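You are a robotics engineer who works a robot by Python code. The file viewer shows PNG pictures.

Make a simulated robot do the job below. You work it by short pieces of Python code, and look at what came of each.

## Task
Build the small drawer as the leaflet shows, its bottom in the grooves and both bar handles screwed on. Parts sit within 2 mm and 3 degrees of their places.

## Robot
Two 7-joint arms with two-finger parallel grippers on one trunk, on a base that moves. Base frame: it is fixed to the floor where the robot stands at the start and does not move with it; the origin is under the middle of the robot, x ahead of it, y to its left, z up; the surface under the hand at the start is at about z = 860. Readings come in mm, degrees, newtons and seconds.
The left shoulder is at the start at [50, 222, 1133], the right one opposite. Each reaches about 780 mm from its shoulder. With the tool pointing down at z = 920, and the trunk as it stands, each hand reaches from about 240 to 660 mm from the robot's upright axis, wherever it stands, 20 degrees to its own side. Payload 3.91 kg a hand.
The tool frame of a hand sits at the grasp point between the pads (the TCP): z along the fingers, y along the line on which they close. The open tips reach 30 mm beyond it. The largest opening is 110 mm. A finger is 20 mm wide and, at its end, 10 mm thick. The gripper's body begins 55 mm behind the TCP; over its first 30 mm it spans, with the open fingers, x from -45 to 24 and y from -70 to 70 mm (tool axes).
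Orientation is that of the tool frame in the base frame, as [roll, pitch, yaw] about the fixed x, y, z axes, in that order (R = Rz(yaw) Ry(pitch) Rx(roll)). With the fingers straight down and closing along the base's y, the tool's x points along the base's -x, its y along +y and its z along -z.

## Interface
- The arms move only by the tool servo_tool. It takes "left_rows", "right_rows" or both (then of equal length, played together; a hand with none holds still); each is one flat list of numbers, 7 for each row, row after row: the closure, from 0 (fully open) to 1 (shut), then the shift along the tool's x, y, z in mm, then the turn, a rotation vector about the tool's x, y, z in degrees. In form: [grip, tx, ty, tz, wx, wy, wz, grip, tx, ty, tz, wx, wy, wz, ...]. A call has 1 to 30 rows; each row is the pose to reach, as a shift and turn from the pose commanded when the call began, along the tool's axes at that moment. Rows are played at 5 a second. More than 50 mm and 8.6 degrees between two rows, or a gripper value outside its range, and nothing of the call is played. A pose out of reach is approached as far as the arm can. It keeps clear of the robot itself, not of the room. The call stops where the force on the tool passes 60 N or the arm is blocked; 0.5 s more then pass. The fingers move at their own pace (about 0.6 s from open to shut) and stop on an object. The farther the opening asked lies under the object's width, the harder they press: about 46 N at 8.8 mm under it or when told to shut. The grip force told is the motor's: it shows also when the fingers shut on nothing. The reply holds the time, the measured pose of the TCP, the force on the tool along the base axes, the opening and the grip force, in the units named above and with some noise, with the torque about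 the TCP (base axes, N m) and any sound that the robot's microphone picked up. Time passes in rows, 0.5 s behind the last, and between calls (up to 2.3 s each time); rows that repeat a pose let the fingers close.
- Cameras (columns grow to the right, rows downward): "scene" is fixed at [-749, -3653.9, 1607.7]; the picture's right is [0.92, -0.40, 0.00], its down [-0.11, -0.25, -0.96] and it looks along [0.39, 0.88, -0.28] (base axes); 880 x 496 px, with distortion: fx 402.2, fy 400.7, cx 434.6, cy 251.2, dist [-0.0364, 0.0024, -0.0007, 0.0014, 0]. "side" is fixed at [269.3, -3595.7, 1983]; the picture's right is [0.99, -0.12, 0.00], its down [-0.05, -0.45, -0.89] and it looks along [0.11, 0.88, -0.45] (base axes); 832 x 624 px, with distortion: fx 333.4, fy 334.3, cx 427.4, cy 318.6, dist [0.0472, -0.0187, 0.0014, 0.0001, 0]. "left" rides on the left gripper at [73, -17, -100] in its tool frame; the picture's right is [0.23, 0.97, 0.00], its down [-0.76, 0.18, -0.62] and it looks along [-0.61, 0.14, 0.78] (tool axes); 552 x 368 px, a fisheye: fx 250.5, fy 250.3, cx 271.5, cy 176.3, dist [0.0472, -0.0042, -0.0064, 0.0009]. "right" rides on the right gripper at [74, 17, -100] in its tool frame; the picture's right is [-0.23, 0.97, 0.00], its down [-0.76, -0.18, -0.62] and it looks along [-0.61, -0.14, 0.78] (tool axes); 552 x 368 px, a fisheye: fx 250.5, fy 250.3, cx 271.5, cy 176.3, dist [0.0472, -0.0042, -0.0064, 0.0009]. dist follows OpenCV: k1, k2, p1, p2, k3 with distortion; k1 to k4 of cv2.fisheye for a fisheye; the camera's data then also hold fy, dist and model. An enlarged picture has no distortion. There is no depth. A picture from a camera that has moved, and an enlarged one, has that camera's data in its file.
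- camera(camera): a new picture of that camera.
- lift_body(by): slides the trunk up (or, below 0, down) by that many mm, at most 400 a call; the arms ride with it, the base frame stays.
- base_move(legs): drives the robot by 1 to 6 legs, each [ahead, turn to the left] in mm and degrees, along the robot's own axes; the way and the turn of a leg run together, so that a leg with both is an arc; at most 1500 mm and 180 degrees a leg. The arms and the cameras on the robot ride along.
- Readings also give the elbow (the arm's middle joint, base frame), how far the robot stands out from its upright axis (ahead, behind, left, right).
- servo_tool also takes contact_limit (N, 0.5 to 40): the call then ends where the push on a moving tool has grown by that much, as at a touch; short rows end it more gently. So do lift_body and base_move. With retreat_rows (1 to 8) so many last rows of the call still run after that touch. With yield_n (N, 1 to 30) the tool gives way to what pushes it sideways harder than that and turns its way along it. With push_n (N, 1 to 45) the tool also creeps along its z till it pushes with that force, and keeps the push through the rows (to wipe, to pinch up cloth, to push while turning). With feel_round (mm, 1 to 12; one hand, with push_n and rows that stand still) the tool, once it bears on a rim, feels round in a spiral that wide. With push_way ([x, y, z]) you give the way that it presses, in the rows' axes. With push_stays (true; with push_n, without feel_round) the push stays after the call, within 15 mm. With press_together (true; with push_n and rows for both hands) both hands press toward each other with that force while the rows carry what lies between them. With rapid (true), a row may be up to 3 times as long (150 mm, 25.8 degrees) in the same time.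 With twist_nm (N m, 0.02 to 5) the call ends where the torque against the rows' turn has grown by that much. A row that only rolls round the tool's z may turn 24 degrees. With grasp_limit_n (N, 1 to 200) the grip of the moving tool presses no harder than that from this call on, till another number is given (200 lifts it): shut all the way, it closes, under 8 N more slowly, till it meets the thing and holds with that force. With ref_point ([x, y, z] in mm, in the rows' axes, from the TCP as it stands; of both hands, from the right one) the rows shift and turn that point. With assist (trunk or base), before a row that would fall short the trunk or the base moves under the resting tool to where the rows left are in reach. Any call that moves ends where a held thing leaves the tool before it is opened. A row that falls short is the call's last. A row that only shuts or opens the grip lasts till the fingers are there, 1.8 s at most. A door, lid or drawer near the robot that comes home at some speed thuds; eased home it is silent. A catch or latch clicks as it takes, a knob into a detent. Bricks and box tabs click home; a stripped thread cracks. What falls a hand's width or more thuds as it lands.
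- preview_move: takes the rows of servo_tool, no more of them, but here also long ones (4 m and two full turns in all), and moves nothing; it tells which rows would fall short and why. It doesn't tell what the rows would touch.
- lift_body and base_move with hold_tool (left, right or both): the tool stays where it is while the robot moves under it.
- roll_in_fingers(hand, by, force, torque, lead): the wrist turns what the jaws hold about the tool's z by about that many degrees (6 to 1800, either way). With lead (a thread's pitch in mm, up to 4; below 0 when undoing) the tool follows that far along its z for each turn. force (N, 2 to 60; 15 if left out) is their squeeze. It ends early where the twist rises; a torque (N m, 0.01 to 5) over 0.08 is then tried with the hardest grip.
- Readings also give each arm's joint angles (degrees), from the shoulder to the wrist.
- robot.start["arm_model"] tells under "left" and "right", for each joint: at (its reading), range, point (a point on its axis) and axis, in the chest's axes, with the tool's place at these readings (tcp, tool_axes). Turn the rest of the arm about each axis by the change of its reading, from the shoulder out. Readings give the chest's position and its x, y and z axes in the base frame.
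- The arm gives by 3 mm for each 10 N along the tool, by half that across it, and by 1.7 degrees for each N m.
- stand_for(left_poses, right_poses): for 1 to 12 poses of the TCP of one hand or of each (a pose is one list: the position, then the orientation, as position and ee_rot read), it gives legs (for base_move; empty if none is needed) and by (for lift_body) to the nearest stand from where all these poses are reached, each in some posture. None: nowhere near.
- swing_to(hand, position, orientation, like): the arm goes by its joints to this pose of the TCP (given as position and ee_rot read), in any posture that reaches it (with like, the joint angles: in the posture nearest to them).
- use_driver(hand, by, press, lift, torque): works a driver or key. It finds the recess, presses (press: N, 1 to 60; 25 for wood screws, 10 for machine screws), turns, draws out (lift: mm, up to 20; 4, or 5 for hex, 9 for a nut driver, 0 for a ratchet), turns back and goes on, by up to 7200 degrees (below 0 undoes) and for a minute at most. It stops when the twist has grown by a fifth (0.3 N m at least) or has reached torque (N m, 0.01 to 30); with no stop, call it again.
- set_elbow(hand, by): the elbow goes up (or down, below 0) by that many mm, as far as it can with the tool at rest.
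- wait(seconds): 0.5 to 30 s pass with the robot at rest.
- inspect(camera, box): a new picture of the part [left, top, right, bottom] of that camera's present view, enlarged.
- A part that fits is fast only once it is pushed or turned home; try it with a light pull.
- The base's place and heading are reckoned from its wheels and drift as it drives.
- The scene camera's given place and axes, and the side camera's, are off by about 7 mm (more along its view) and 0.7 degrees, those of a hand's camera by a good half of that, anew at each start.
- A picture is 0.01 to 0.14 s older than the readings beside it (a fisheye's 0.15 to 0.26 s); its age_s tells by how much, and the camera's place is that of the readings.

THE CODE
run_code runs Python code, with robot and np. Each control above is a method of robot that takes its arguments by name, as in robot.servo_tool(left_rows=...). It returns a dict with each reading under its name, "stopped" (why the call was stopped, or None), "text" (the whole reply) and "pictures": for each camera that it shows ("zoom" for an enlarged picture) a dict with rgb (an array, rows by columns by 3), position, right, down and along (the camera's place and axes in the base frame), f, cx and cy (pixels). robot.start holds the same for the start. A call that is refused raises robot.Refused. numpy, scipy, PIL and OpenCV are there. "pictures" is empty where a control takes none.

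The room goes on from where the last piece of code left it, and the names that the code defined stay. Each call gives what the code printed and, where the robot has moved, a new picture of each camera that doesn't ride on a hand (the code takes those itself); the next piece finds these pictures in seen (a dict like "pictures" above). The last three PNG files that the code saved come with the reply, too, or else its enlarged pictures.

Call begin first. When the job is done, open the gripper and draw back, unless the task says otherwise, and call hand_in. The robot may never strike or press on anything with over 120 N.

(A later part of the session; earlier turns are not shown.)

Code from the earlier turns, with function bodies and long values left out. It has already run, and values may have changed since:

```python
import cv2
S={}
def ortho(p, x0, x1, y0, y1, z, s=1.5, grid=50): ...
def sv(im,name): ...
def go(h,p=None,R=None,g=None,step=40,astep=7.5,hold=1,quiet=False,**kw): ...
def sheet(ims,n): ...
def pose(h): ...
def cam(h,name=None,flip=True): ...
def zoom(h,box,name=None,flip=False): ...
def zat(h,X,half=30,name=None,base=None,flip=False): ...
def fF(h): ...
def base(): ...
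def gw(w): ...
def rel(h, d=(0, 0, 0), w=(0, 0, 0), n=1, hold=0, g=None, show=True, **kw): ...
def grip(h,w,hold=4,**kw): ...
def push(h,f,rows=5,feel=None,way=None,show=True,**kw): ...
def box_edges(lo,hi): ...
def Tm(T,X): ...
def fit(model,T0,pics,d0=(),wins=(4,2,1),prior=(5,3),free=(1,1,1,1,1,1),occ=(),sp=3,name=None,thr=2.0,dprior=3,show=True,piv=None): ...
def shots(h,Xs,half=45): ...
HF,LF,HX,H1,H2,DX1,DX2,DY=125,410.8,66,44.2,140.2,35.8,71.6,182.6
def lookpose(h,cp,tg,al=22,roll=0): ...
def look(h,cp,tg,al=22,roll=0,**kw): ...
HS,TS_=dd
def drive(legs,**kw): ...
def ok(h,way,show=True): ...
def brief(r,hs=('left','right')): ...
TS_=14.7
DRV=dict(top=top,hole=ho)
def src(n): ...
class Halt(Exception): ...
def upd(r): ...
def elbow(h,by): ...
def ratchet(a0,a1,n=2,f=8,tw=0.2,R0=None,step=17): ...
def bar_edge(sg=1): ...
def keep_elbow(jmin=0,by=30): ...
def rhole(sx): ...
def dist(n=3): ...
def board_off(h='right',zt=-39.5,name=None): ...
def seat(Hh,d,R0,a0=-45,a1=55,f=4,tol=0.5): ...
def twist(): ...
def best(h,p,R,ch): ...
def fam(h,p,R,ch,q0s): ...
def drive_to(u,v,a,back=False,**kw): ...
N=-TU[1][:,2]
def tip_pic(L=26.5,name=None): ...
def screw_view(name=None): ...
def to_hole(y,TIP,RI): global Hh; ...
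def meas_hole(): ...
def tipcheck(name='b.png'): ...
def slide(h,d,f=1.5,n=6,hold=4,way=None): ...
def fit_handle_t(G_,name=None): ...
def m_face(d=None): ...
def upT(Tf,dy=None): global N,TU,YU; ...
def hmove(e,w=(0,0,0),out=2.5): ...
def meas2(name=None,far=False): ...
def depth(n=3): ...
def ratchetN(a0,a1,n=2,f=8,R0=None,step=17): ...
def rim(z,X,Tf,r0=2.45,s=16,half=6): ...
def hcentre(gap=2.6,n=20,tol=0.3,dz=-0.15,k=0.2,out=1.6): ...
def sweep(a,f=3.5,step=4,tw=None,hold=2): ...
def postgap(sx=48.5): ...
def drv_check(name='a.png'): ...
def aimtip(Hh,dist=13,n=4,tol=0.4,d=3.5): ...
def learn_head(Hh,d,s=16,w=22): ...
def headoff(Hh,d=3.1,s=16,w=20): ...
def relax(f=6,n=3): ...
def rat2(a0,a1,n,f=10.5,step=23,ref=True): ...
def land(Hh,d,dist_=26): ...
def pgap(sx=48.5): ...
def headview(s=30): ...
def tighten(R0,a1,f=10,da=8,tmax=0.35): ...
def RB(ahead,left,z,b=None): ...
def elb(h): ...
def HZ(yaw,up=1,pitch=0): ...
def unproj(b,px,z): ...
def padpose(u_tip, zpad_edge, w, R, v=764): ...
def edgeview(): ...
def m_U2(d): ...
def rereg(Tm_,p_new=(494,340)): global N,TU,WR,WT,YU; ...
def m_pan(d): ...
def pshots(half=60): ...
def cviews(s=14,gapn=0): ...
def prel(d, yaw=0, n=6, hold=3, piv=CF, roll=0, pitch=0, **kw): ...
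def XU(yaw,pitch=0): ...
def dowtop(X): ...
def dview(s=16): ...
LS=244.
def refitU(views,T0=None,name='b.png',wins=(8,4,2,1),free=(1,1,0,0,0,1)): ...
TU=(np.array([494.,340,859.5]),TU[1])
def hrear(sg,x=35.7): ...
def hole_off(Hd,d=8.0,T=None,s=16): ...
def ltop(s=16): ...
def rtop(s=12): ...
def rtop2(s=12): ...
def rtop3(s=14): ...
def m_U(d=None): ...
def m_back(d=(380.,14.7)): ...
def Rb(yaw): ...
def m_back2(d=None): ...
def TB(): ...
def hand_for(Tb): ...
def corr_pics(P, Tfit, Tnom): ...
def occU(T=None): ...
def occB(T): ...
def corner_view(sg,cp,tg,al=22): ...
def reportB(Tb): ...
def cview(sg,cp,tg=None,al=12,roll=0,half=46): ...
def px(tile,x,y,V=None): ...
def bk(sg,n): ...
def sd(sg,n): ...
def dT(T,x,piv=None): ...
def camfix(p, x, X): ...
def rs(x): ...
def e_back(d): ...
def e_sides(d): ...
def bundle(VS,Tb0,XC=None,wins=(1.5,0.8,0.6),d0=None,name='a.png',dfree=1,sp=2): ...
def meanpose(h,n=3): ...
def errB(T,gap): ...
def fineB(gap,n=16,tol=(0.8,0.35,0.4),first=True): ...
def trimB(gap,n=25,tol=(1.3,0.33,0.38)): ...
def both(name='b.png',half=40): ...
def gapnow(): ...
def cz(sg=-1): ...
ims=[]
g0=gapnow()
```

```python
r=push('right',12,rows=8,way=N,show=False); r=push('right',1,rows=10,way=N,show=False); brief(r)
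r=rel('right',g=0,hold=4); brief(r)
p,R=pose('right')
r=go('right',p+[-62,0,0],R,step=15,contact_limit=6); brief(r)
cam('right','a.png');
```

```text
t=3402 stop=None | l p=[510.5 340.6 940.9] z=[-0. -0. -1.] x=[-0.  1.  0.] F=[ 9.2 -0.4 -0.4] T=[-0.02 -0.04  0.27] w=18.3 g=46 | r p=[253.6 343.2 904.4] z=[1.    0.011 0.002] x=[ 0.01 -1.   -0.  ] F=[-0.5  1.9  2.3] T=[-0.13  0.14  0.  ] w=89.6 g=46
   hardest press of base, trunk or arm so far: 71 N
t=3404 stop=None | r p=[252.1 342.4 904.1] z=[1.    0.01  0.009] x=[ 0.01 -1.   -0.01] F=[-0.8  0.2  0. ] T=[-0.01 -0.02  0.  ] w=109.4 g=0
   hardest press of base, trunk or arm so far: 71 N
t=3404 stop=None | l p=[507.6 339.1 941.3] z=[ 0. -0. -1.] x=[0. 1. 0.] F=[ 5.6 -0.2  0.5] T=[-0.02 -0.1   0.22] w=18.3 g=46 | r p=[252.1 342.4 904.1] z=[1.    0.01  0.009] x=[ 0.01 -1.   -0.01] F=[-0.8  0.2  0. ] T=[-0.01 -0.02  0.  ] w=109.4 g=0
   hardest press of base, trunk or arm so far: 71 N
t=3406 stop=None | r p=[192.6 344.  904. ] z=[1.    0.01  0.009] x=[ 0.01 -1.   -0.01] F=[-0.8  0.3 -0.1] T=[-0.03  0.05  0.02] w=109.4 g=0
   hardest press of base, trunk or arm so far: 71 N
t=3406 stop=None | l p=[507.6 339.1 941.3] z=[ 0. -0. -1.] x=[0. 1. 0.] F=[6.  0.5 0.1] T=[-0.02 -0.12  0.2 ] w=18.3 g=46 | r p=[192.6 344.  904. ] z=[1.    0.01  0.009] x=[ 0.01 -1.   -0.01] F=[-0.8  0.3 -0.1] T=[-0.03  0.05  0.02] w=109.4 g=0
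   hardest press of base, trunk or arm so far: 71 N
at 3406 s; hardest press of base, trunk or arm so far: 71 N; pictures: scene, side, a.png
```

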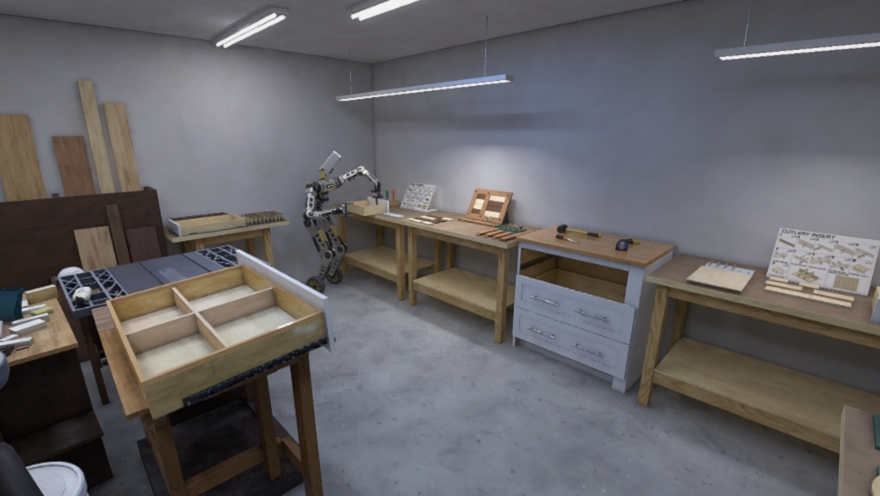

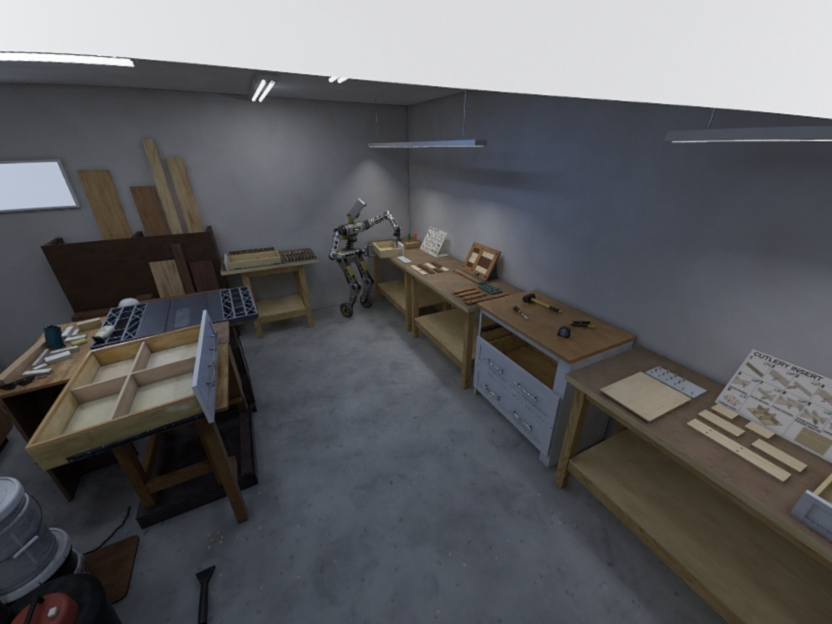

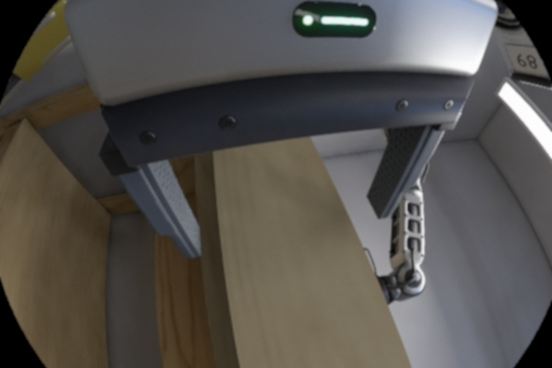

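```python
p,R=pose('right')
go('right',(200,340,898),HZ(0,-1),g=gw(15),hold=4)
r=push('right',8,rows=10,way=N,show=False); brief(r); print(gapnow())
ims=[]
for f in(25,38,45):
    r=push('right',f,rows=10,way=N,show=False); brief(r); print(f,gapnow())
ims.append(cz())
for i in range(4):
    if -fF('right')[0]>50: break
    r=rel('right',(2.5,0,0),n=3,hold=3,show=False); brief(r); print(gapnow())
    if r['stopped']: break
ims.append(cz())
sv(sheet(ims,2),'b.png')
```

```text
t=3408 stop=None | r p=[198.8 339.2 899.2] z=[1.    0.005 0.002] x=[ 0. -1.  0.] F=[-0.  -0.1  0.4] T=[ 0.02 -0.06  0.02] w=15.2 g=0
   hardest press of base, trunk or arm so far: 71 N
t=3410 stop=None | l p=[507.5 339.2 941.3] z=[ 0. -0. -1.] x=[0. 1. 0.] F=[7.6 0.3 0.3] T=[-0.03 -0.06  0.2 ] w=18.3 g=46 | r p=[209.  337.8 898.5] z=[1.    0.003 0.002] x=[ 0. -1.  0.] F=[-10.5  -1.7   1.9] T=[ 0.05 -0.01 -0.05] w=14.8 g=0
   hardest press of base, trunk or arm so far: 71 N
298.5499110307411
t=3412 stop=None | l p=[511.8 340.6 941.1] z=[ 0.  0. -1.] x=[-0.  1. -0.] F=[17.4 -0.7  0.1] T=[0.01 0.13 0.15] w=18.3 g=46 | r p=[212.3 339.5 898.2] z=[1.    0.005 0.002] x=[ 0. -1.  0.] F=[-26.1  -0.2   2. ] T=[ 0.01 -0.03 -0.06] w=14.8 g=0
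   hardest press of base, trunk or arm so far: 71 N
25 299.5279048252387
t=3414 stop=None | l p=[516.6 341.7 941.2] z=[ 0.003  0.    -1.   ] x=[-0.  1.  0.] F=[28.9 -0.1 -0.4] T=[0.11 0.06 0.05] w=18.3 g=46 | r p=[217.  339.4 897.9] z=[1.    0.006 0.002] x=[ 0.01 -1.    0.  ] F=[-34.2  -0.2   3.4] T=[ 0.03 -0.11 -0.05] w=14.8 g=0
   hardest press of base, trunk or arm so far: 71 N
38 299.5826668432414
t=3416 stop=None | l p=[520.1 341.6 942.2] z=[ 0.005  0.    -1.   ] x=[-0.  1.  0.] F=[35.2  0.1  0.4] T=[ 0.15  0.14 -0.01] w=18.3 g=46 | r p=[219.7 339.5 899. ] z=[1.    0.006 0.003] x=[ 0.01 -1.    0.  ] F=[-45.6  -1.7   4.3] T=[ 0.03 -0.2   0.  ] w=14.8 g=0
   hardest press of base, trunk or arm so far: 71 N
45 300.441997860214
t=3418 stop=None | l p=[519.7 342.8 942.9] z=[ 0.007 -0.002 -1.   ] x=[-0.  1. -0.] F=[37.4 -0.   0.6] T=[0.15 0.13 0.02] w=18.3 g=46 | r p=[220.9 339.6 898.3] z=[1.    0.006 0.003] x=[ 0.01 -1.    0.  ] F=[-47.1  -1.8   3.1] T=[ 0.05 -0.21 -0.02] w=14.8 g=0
   hardest press of base, trunk or arm so far: 71 N
298.75071683527017
t=3419 stop=None | l p=[522.1 342.6 941.8] z=[ 0.009 -0.002 -1.   ] x=[-0.  1. -0.] F=[41.4 -0.1  0.1] T=[0.15 0.15 0.03] w=18.3 g=46 | r p=[222.5 339.4 898. ] z=[1.    0.008 0.003] x=[ 0.01 -1.    0.  ] F=[-50.4  -1.    2.6] T=[ 0.01 -0.25  0.01] w=14.8 g=0
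   hardest press of base, trunk or arm so far: 71 N
299.5539752689433
at 3419 s; hardest press of base, trunk or arm so far: 71 N; pictures: scene, side, b.png
```

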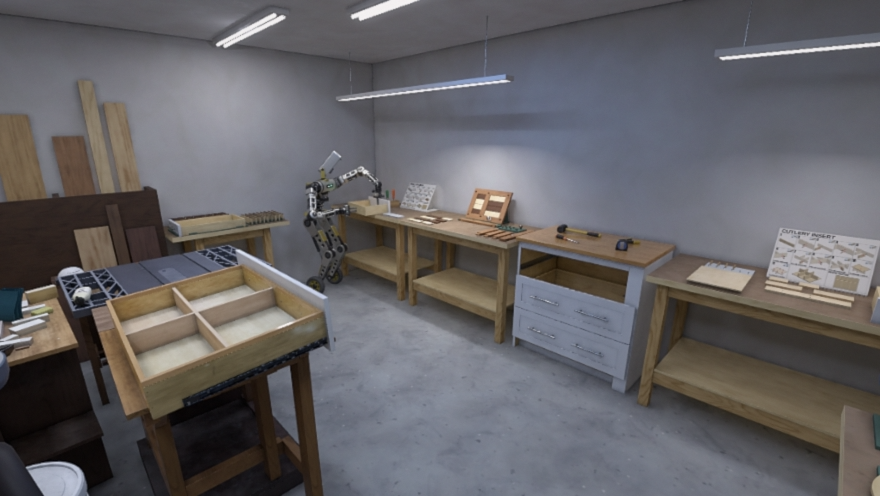

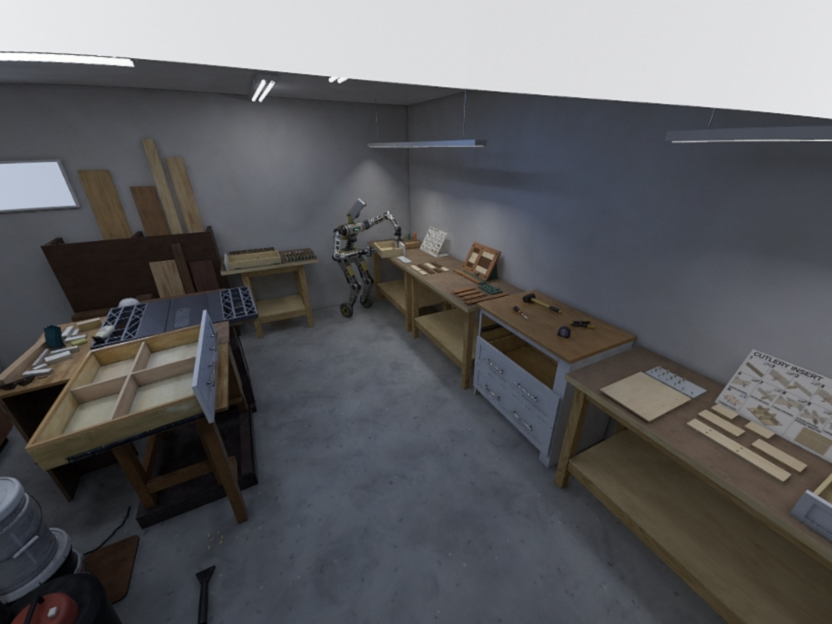

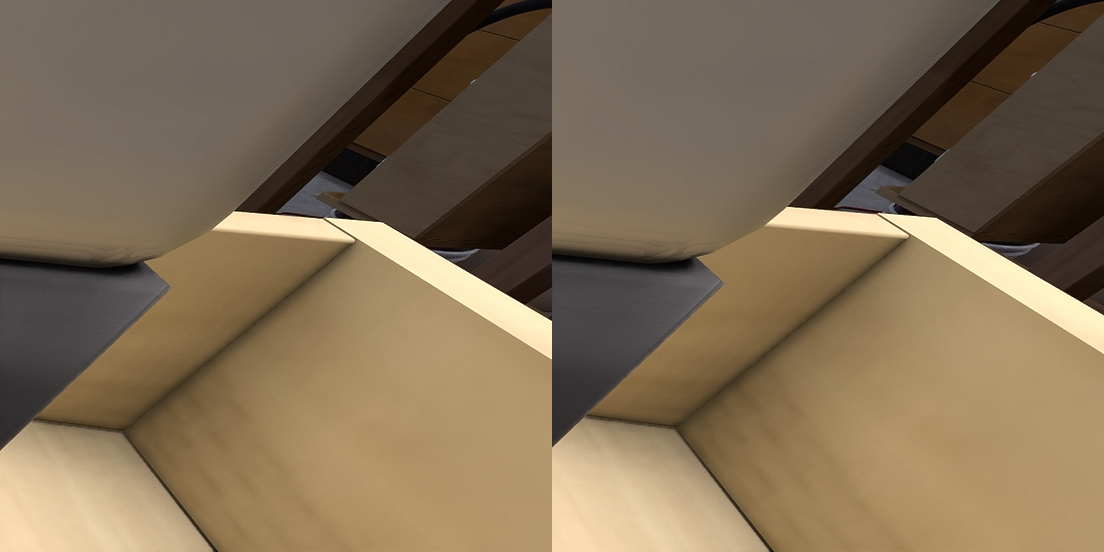

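```python
r=rel('right',(2.5,0,0),n=3,hold=6,show=False); brief(r)
r=rel('right',(-38,0,0),n=12,hold=2,show=False); brief(r)
r=rel('right',(-15,0,0),n=2,hold=2,show=False); brief(r)
r=grip('left',40); brief(r)
p,R=pose('left'); r=go('left',p+[0,0,115],XU(90,90),step=25)
print(S['left_joint angles'])
```

```text
t=3421 stop=None | l p=[523.  342.4 942.6] z=[ 0.01  -0.002 -1.   ] x=[-0.  1. -0.] F=[44.6  0.8  0. ] T=[ 0.22  0.15 -0.05] w=18.3 g=45 | r p=[224.6 339.2 898.2] z=[1.    0.006 0.002] x=[ 0.01 -1.    0.  ] F=[-52.9  -0.6   2.2] T=[ 0.05 -0.3   0.  ] w=14.8 g=0
   hardest press of base, trunk or arm so far: 71 N
t=3424 stop=None | l p=[510.3 340.6 941.6] z=[ 0.002  0.002 -1.   ] x=[0. 1. 0.] F=[8.2 0.3 0. ] T=[ 0.05 -0.26  0.09] w=18.3 g=46 | r p=[205.5 337.6 898.6] z=[ 1.     0.004 -0.   ] x=[ 0. -1.  0.] F=[ 0.2  0.9 -0.7] T=[-0.02  0.02 -0.01] w=15.0 g=0
   hardest press of base, trunk or arm so far: 71 N
t=3425 stop=None | l p=[510.2 340.5 941.6] z=[ 0.002  0.002 -1.   ] x=[0. 1. 0.] F=[8.1 0.8 1.3] T=[ 0.08 -0.27  0.06] w=18.3 g=46 | r p=[191.3 338.7 897.6] z=[1.    0.004 0.   ] x=[ 0. -1.  0.] F=[-0.2  0.9  0.7] T=[-0.03 -0.03  0.02] w=15.0 g=0
   hardest press of base, trunk or arm so far: 71 N
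t=3426 stop=None | l p=[510.  340.7 941.7] z=[ 0.002  0.002 -1.   ] x=[0. 1. 0.] F=[0.5 0.2 0.1] T=[0.   0.   0.02] w=39.9 g=0
   hardest press of base, trunk or arm so far: 71 N
t=3426 stop=None | l p=[510.  340.7 941.7] z=[ 0.002  0.002 -1.   ] x=[0. 1. 0.] F=[0.5 0.2 0.1] T=[0.   0.   0.02] w=39.9 g=0 | r p=[191.1 338.7 897.6] z=[1.    0.005 0.002] x=[ 0. -1.  0.] F=[ 0.3 -0.1 -0.7] T=[-0.01  0.02 -0.01] w=15.0 g=0
   hardest press of base, trunk or arm so far: 71 N
t=3428 stop=None | l p=[ 504.6  339.6 1058. ] z=[-0.012 -0.002 -1.   ] x=[ 0.01  1.   -0.  ] F=[ 0.1 -0.3  0.4] T=[0.01 0.01 0.04] w=39.9 g=0
   hardest press of base, trunk or arm so far: 71 N
[132.9, 39.3, -137.8, 82.3, -54.8, 79.7, 171.4]
at 3428 s; hardest press of base, trunk or arm so far: 71 N; pictures: scene, side
```

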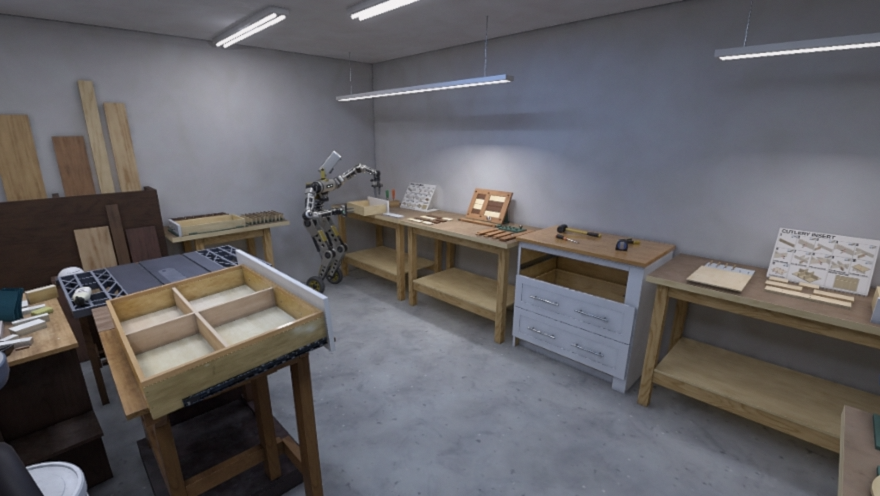

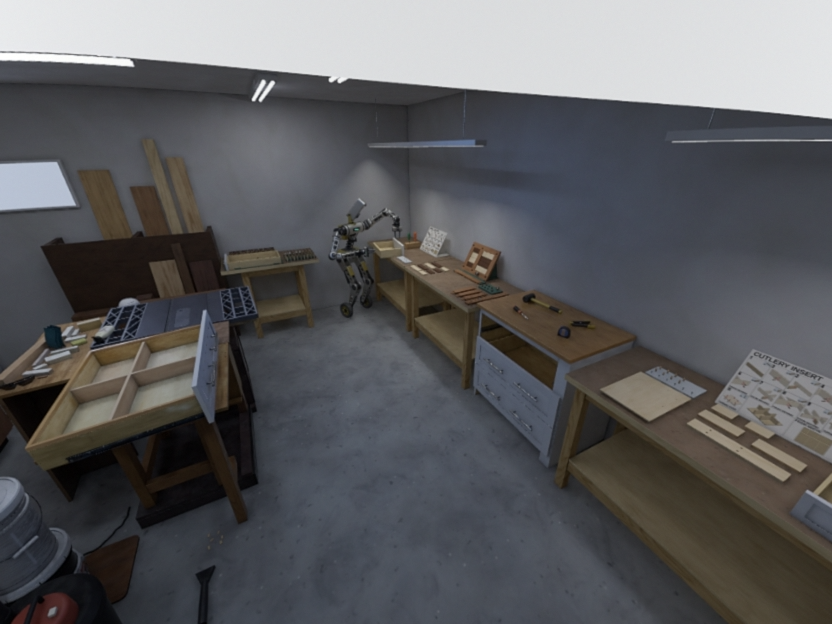

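```python
go('left',(440,320,1080),XU(30,95),g=1,step=35)
TUg=(TU[0]+[7,0,0],TU[1])
VS3=[]
look('left',(285,165,1110),(255,157,930),al=12,step=35); VS3.append(shots('left',[Tm(TUg,(HS-10,-DY+8,LS))],30)+shots('left',[Tm(TUg,(HS-10,-DY+60,LS)),Tm(TUg,(HS-10,-DY,LS-70))],60))
look('left',(380,330,1110),(255,340,910),al=12,step=35); PM=shots('left',[Tm(TUg,x) for x in[(HS,DY,LS-20),(HS,-DY,LS-20),(15,0,LS),(HF,100,0),(HF,-100,0)]],60)
look('left',(350,520,1120),(255,522,930),al=12,step=35); VS3.append(shots('left',[Tm(TUg,(HS-10,DY-8,LS))],30)+shots('left',[Tm(TUg,(HS-10,DY-60,LS)),Tm(TUg,(HS-10,DY,LS-70))],60))
sv(sheet([cv2.resize(np.ascontiguousarray(p['rgb'][::-1,::-1]),(552,552)) for p in[VS3[0][0],VS3[1][0],PM[2]]],3),'b.png')
```

```text
t=3430 stop=None | l p=[ 441.   319.9 1078.1] z=[-0.076 -0.04  -0.996] x=[ 0.86  0.5  -0.09] F=[-0.2 -0.1 -0.1] T=[-0.04  0.01 -0.03] w=0.0 g=36
   hardest press of base, trunk or arm so far: 71 N
at 3436 s; hardest press of base, trunk or arm so far: 71 N; pictures: scene, side, b.png
```

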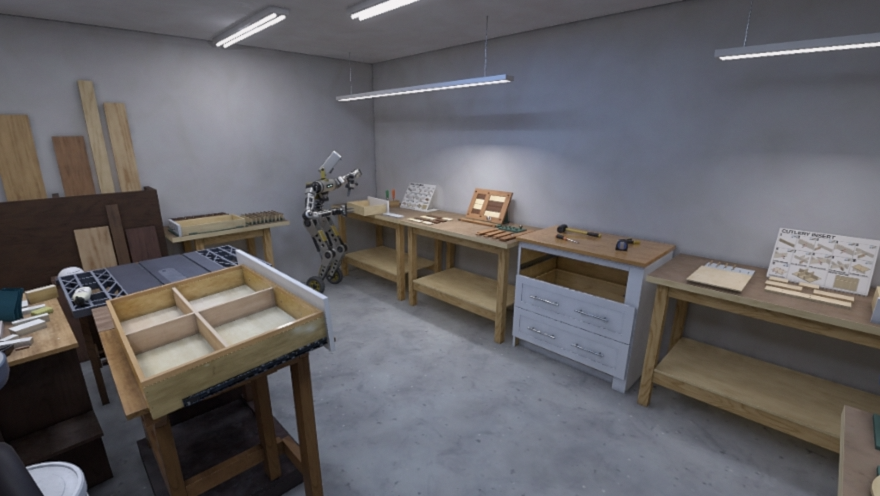

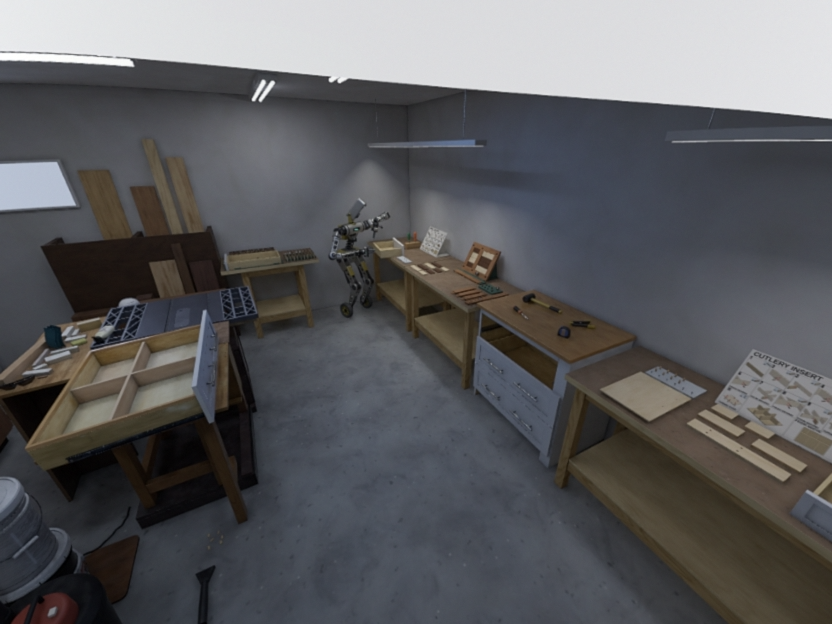

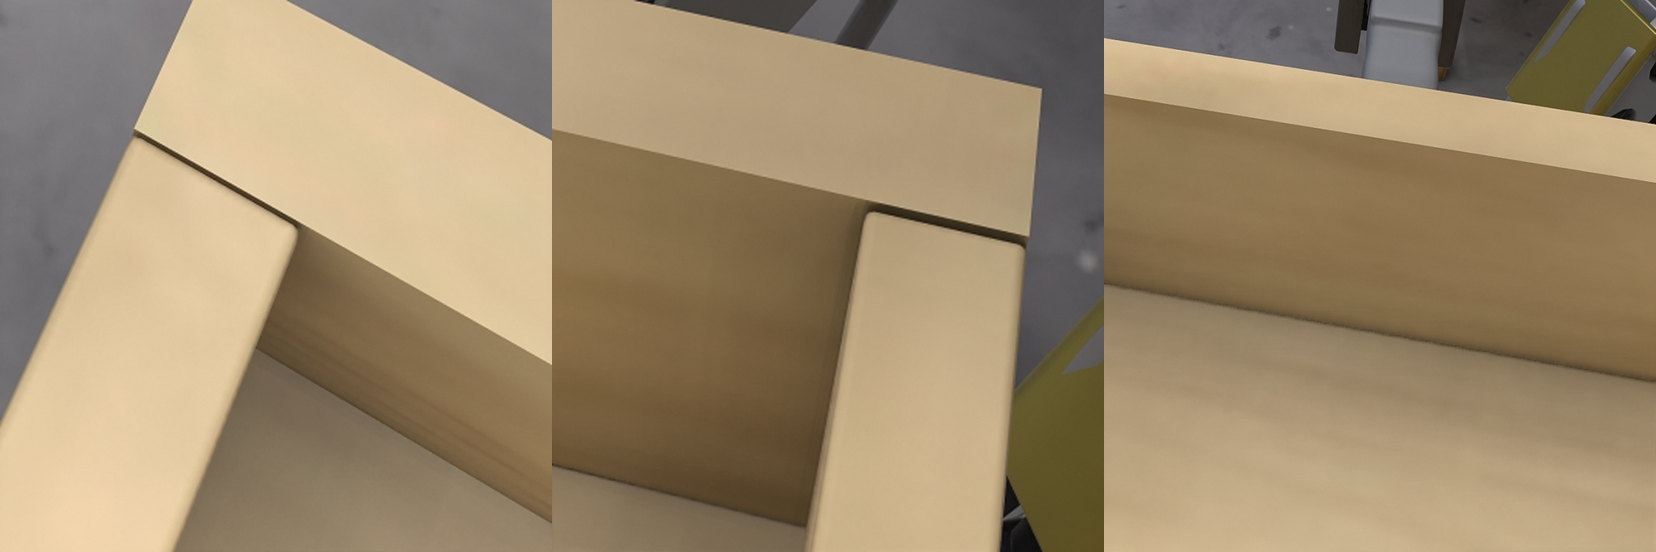

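```python
ZO=LS+0.3+14.7
def m_D(d=None):
    E=[e for e in box_edges((0,-LF/2,-18),(HF,LF/2,0)) if not(e[0][0]==0 and e[1][0]==0 and e[0][2]==0 and e[1][2]==0)]
    for y in(-DY,DY): E+=[e for e in box_edges((0,y-TS_/2,0),(HS,y+TS_/2,LS)) if not(e[0][0]==0 and e[1][0]==0 and abs(e[0][1])<DY and abs(e[1][1])<DY) and not(e[0][2]==LS and e[1][2]==LS)]
    E+=[e for e in box_edges((0,-190,LS+.3),(HS,190,ZO)) if not(e[0][2]<ZO and e[1][2]<ZO and not(e[0][0]==HS and e[1][0]==HS))]
    return E
def occD(T): return occU(T)+[(T,(.5,-189.5,LS+.8),(HS-.5,189.5,ZO-.5)),(T,(.5,-LF/2+.5,-17.5),(HF-.5,LF/2-.5,-.5))]
T2=fit(m_D,TUg,PM+VS3[0]+VS3[1],free=(1,1,0,0,0,1),wins=(4,2,1),occ=occD(TUg)); print(T2)
rereg(T2)
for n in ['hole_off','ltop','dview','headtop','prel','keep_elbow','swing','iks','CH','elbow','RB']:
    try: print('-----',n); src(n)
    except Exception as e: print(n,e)
print({k:v for k,v in DRV.items()})
```

```text
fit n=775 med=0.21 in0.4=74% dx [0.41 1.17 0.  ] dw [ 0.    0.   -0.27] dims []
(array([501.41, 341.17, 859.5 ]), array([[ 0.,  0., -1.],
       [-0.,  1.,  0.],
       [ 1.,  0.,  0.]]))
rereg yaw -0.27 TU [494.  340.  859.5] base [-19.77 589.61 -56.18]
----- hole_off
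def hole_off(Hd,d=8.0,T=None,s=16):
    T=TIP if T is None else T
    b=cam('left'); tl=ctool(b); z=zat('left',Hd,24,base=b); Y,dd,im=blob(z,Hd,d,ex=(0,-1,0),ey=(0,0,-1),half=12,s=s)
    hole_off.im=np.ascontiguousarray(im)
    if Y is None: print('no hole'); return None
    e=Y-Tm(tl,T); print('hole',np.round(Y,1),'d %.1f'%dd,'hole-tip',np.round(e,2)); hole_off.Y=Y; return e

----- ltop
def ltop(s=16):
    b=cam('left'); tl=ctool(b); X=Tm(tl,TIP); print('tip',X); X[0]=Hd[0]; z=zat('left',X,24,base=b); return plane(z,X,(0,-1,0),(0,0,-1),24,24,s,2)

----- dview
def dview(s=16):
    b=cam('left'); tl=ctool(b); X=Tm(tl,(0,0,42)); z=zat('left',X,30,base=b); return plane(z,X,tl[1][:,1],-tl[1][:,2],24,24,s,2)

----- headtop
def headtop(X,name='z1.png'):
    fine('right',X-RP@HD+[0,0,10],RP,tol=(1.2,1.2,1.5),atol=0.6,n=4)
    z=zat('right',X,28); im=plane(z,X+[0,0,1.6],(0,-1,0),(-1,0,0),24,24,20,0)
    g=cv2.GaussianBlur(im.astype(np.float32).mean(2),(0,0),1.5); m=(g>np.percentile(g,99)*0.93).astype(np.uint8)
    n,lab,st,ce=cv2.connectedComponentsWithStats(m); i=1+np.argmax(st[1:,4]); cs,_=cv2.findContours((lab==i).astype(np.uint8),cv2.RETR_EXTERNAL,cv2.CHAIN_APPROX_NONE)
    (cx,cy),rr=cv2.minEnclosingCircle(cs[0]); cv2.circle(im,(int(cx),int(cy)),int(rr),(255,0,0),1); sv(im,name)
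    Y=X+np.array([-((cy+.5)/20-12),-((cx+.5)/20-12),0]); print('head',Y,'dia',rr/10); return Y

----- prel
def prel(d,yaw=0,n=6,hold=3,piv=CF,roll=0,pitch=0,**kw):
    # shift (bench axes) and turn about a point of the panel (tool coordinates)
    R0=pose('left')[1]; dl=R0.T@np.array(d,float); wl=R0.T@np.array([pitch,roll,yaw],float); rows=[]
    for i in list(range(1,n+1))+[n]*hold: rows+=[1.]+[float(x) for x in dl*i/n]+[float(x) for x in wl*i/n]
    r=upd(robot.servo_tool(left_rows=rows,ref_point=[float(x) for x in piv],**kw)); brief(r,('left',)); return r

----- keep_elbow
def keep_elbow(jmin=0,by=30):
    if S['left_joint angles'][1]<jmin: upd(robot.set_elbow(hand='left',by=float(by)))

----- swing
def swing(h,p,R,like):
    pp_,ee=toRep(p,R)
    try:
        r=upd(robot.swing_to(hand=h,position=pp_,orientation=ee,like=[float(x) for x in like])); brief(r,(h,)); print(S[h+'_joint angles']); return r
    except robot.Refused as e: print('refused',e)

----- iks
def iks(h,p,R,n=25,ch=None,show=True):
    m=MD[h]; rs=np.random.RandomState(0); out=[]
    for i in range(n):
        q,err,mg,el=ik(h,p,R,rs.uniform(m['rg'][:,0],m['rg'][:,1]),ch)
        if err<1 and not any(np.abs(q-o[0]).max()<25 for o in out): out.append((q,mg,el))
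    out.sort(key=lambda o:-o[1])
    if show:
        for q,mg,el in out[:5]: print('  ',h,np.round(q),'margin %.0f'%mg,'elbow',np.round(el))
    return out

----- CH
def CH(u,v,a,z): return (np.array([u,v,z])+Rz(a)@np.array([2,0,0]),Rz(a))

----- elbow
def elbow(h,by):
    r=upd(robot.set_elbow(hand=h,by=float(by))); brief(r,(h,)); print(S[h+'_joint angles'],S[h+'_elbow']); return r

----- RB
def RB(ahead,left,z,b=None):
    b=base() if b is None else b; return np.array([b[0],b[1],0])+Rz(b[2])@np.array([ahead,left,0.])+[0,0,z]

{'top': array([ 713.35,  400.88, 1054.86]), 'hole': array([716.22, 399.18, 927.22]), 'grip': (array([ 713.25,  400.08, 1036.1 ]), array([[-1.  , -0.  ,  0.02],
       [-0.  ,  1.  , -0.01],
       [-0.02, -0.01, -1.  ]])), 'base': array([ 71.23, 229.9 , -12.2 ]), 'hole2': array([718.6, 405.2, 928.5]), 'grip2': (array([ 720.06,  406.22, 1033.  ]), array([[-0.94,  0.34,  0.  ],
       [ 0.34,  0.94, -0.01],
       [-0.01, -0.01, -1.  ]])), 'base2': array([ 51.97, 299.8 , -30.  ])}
at 3436 s; hardest press of base, trunk or arm so far: 71 N; pictures: none, as the robot has not moved
```

```python
go('left',(430,430,1120),XU(-40,92),step=35)
print(S['left_joint angles'])
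p,R=lookpose('left',(520,380,1200),(760,250,930),al=15); print(p,R.round(2),ok('left',[((500,380,1150),XU(-100,88)),(p,R)]))
p2,R2=lookpose('left',(560,300,1150),(470,-60,880),al=15); print(p2,R2.round(2),ok('left',[(p2,R2)]))
```

```text
t=3438 stop=None | l p=[ 431.4  431.1 1120.4] z=[-0.028  0.021 -0.999] x=[ 0.77 -0.64 -0.03] F=[-1.5  0.1 -0.4] T=[ 0.02 -0.01  0.  ] w=0.0 g=35
   hardest press of base, trunk or arm so far: 71 N
[129.6, 60.3, -105.9, 105.2, -64.7, 104.0, 61.4]
every row is in reach
[ 627.89  340.89 1150.51] [[-0.76  0.48  0.44]
 [ 0.41  0.88 -0.24]
 [-0.5   0.   -0.86]] True
every row is in reach
[ 547.48  179.81 1118.14] [[ 0.19  0.97 -0.15]
 [ 0.75 -0.24 -0.61]
 [-0.63  0.   -0.78]] True
at 3438 s; hardest press of base, trunk or arm so far: 71 N; pictures: scene, side
```

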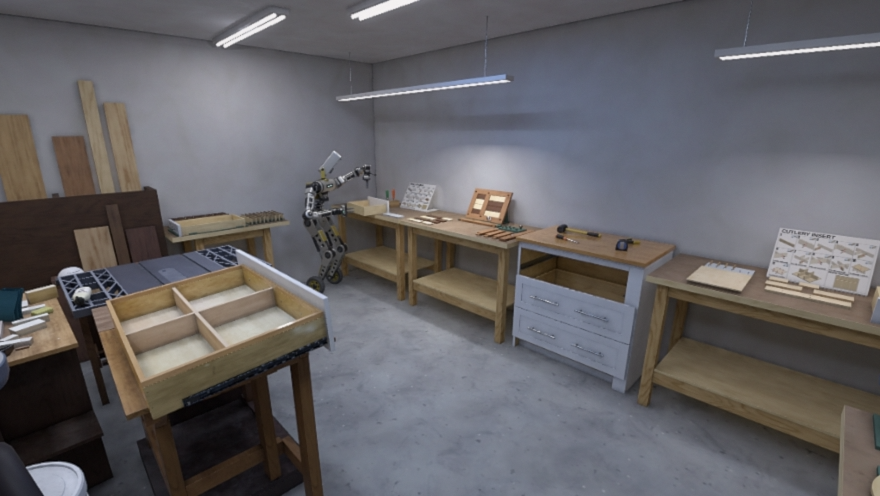

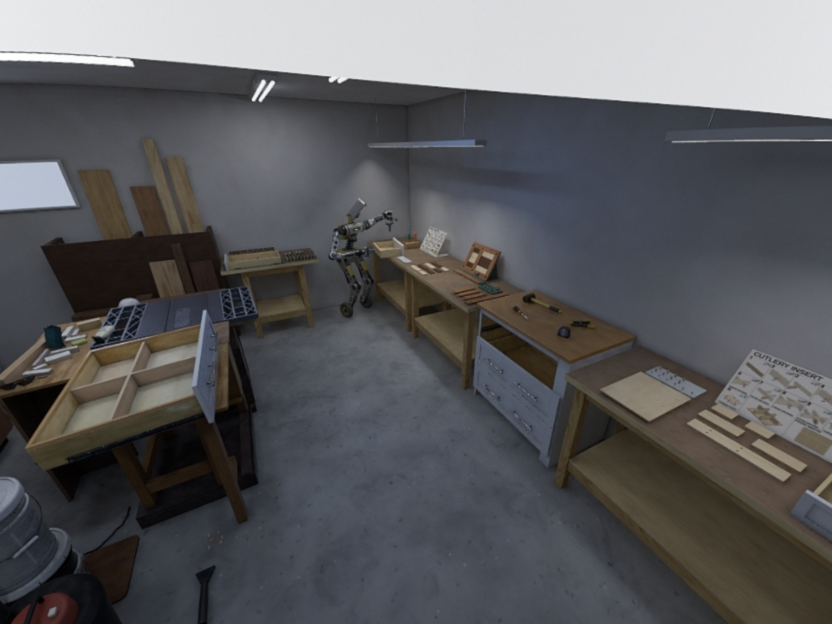

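```python
go('left',(500,380,1160),XU(-100,88),step=35,quiet=True)
go('left',p,R,step=35,hold=3)
pc=cam('left','a.png')
sv(ortho(pc,560,900,250,520,1050,s=2),'b.png')
z=zat('left',(850,130,900),70,'c.png',flip=True)
```

```text
t=3444 stop=None | l p=[ 630.4  340.5 1151.4] z=[ 0.445 -0.244 -0.862] x=[-0.75  0.42 -0.51] F=[-0.8  0.3 -0.1] T=[-0.03  0.01  0.  ] w=0.0 g=35
   hardest press of base, trunk or arm so far: 71 N
at 3444 s; hardest press of base, trunk or arm so far: 71 N; pictures: scene, side, a.png, b.png, c.png
```

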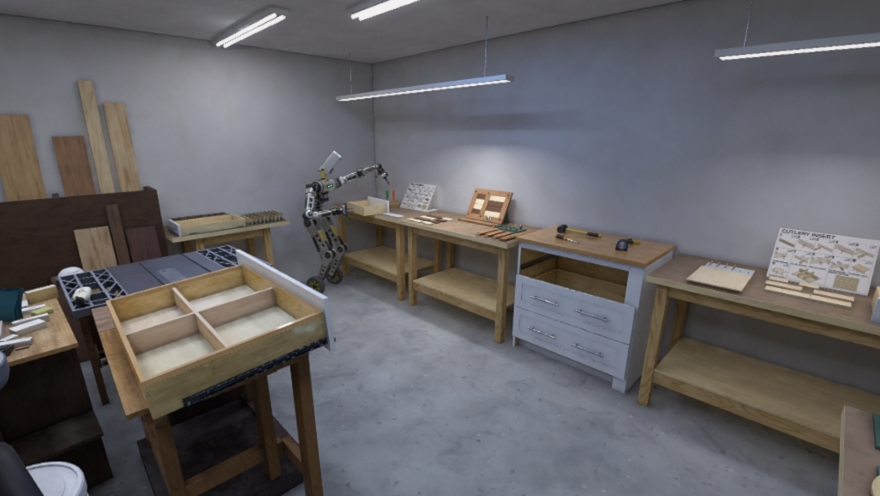

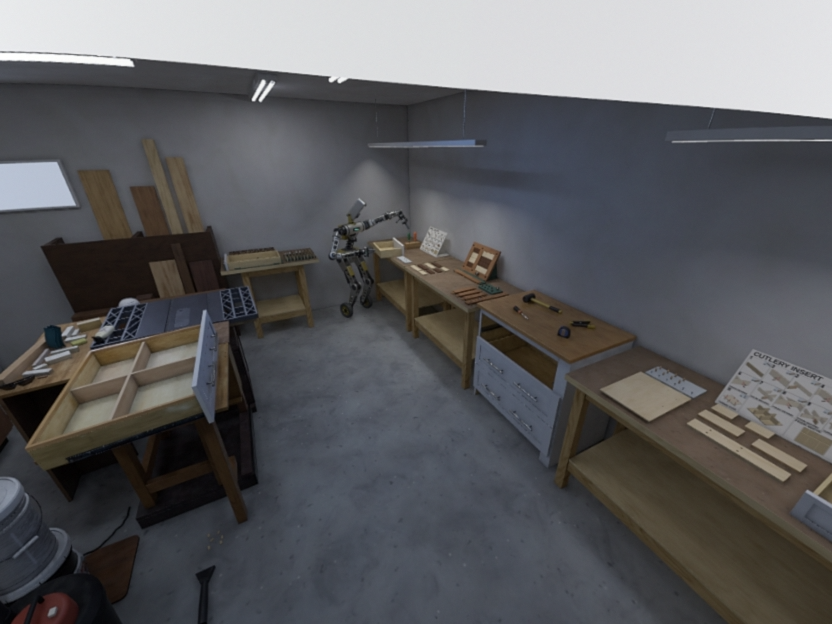

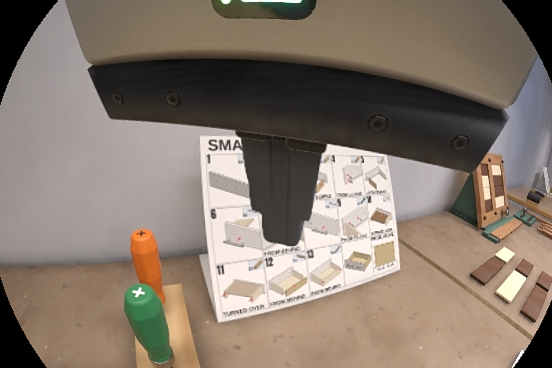

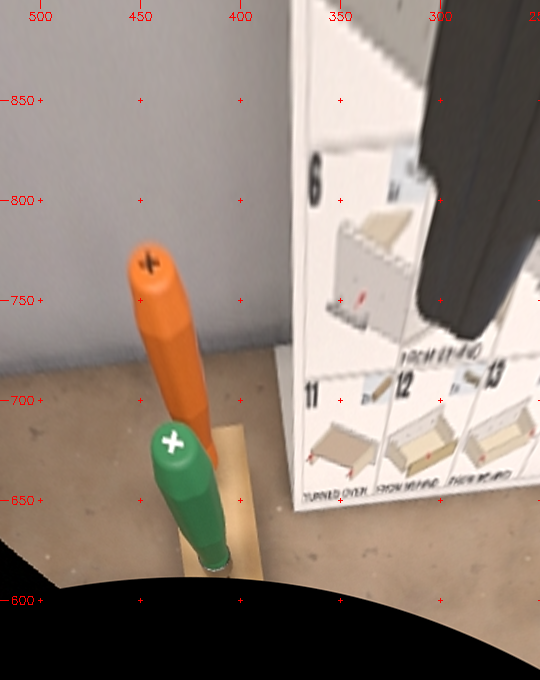

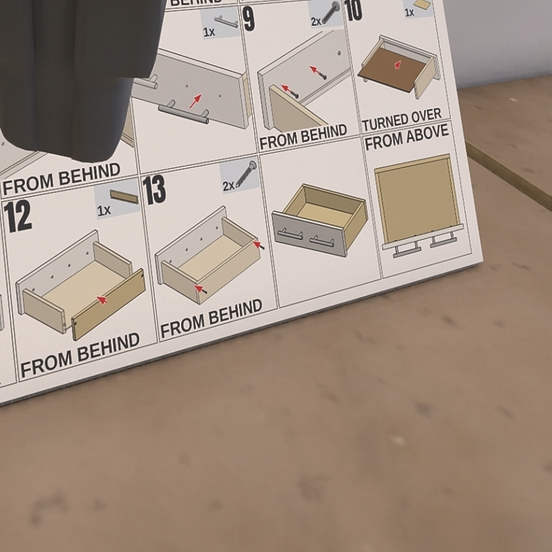

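```python
DRV['top3']=np.array([681,433,1055.])
go('left',(500,380,1160),XU(-100,88),step=35,quiet=True)
go('left',RB(400,200,1130),XU(-81,90),step=35); print(S['left_joint angles'],elb('left'))
p,R=pose('right')
way=[((170,300,930),HZ(-5,-1)),((130,230,1020),HZ(-15,-1,40)),(RB(400,-180,1060),XU(-100,85))]
if ok('right',way):
    for p,R in way: go('right',p,R,step=35,quiet=True)
print(pose('right')[0],S['right_joint angles'],elb('right'),S['stands out'])
```

```text
t=3449 stop=None | l p=[ 369.   369.2 1129.2] z=[-0.004  0.005 -1.   ] x=[ 0.15 -0.99 -0.01] F=[-0.8 -0.  -0.4] T=[ 0.01 -0.    0.01] w=0.0 g=35
   hardest press of base, trunk or arm so far: 71 N
[127.8, 45.9, -103.7, 102.6, -61.5, 98.4, 30.3] [ 457.  638. 1270.]
right hand would fall short: row 2 (row 2: joint 4 at its end (1 is at the shoulder); short by 61.0 mm and 20.0 degrees; another posture of the arm reaches the last pose;
[183.63 335.86 898.1 ] [12.5, 40.0, -64.7, 125.0, -52.7, -13.3, -10.0] [-288.  274.  901.] [500.0, 293.0, 490.0, 468.0]
at 3449 s; hardest press of base, trunk or arm so far: 71 N; pictures: scene, side
```

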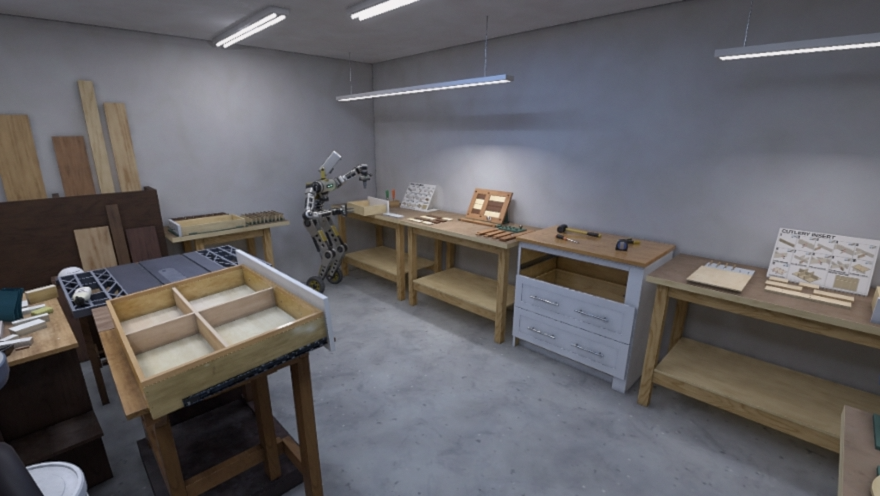

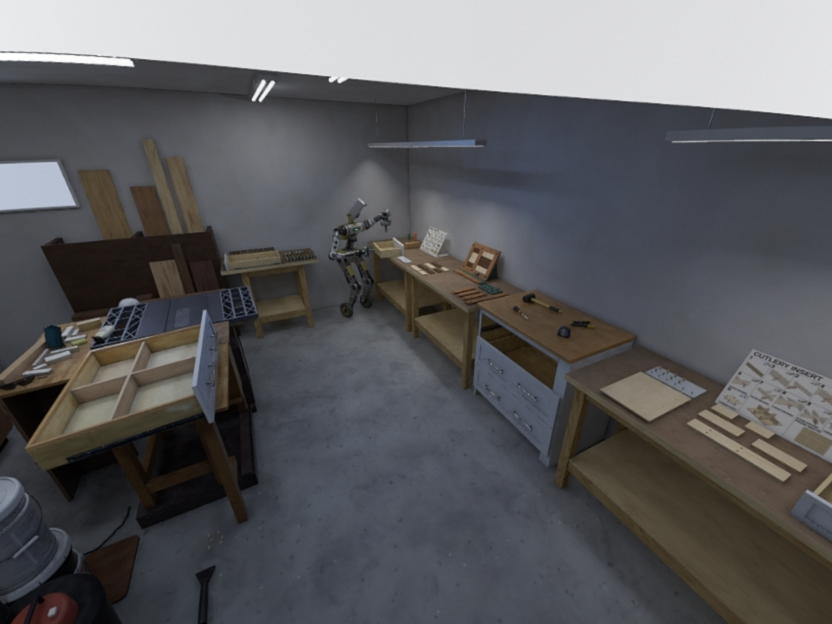

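```python
way=[((172,280,905),HZ(-3,-1)),((165,170,960),HZ(-15,-1,10)),((140,90,1030),HZ(-25,-1,45)),(RB(450,-180,1060),XU(-110,85))]
print(RB(450,-180,1060))
if ok('right',way):
    for p,R in way:
        r=go('right',p,R,step=35,quiet=True)
        if r['stopped']: break
print(pose('right')[0],S['right_joint angles'],elb('right'),S['stands out'])
```

```text
[  81.29  115.56 1060.  ]
every row is in reach
[  83.52  114.84 1059.  ] [108.8, 40.8, -93.8, 99.2, 100.8, -97.9, -67.6] [-198.  136. 1214.] [507.0, 293.0, 490.0, 465.0]
at 3455 s; hardest press of base, trunk or arm so far: 71 N; pictures: scene, side
```

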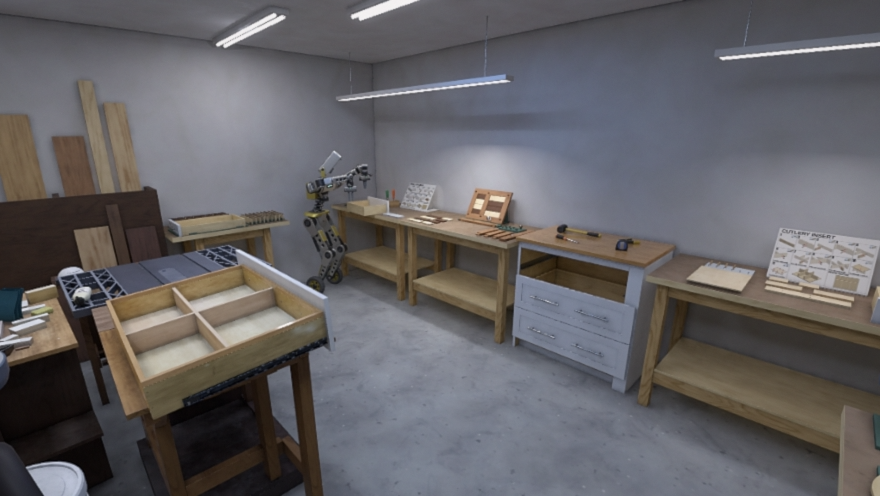

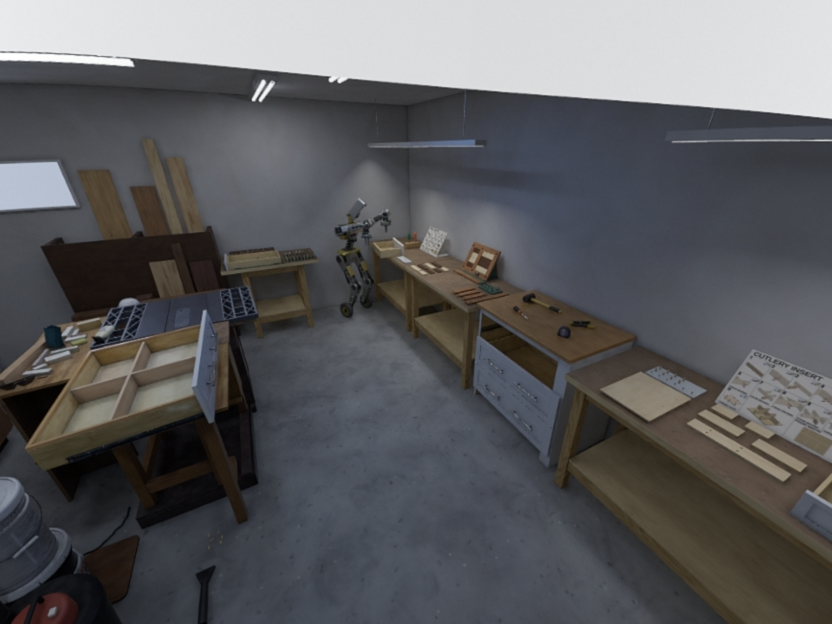

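```python
b=base(); r=drive([[130,-90-b[2]]])
if not r['stopped']:
    b=base(); r=drive([[b[1]+300,0]])
    if not r['stopped']: r=drive([[0,25-base()[2]]])
pc=cam('left','a.png'); zoom('side',[350,190,490,295],'c.png');
```

```text
t=3457 stop=None | l p=[ 217.2   64.7 1129.4] z=[-0.     0.008 -1.   ] x=[-0.43 -0.9  -0.01] F=[0.6 0.1 0.2] T=[0.04 0.   0.01] w=0.0 g=36 | r p=[-162.2   14.5 1059. ] z=[-0.067 -0.053 -0.996] x=[-0.81 -0.58  0.09] F=[ 0.4  0.  -1. ] T=[-0.03 -0.03  0.  ] w=15.0 g=0
   hardest press of base, trunk or arm so far: 71 N
base [ 20.22 468.3  -89.78] out [508.0, 293.0, 490.0, 464.0]
t=3462 stop=None | l p=[ 218.3 -709.4 1130.1] z=[ 0.001  0.005 -1.   ] x=[-0.42 -0.91 -0.01] F=[-0.4  0.1 -0.1] T=[-0.04  0.02  0.  ] w=0.0 g=35 | r p=[-160.4 -760.  1059. ] z=[-0.067 -0.053 -0.996] x=[-0.81 -0.59  0.09] F=[-0.   0.3 -0.8] T=[-0.01 -0.01  0.  ] w=15.0 g=0
   hardest press of base, trunk or arm so far: 71 N
base [  19.71 -306.4   -89.78] out [507.0, 293.0, 490.0, 464.0]
t=3467 stop=None | l p=[ 296.    43.5 1128.9] z=[-0.005 -0.002 -1.   ] x=[ 1.   -0.   -0.01] F=[ 0.6 -1.  -0.1] T=[-0.04 -0.03  0.03] w=0.0 g=36 | r p=[ 501.8 -279.1 1059.6] z=[ 0.074 -0.039 -0.996] x=[ 0.87 -0.48  0.08] F=[-0.1 -0.6  0.1] T=[ 0.01 -0.01  0.  ] w=15.0 g=0
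   hardest press of base, trunk or arm so far: 71 N
base [  19.56 -310.56   24.92] out [507.0, 293.0, 490.0, 464.0]
at 3467 s; hardest press of base, trunk or arm so far: 71 N; pictures: scene, side, a.png, c.png
```

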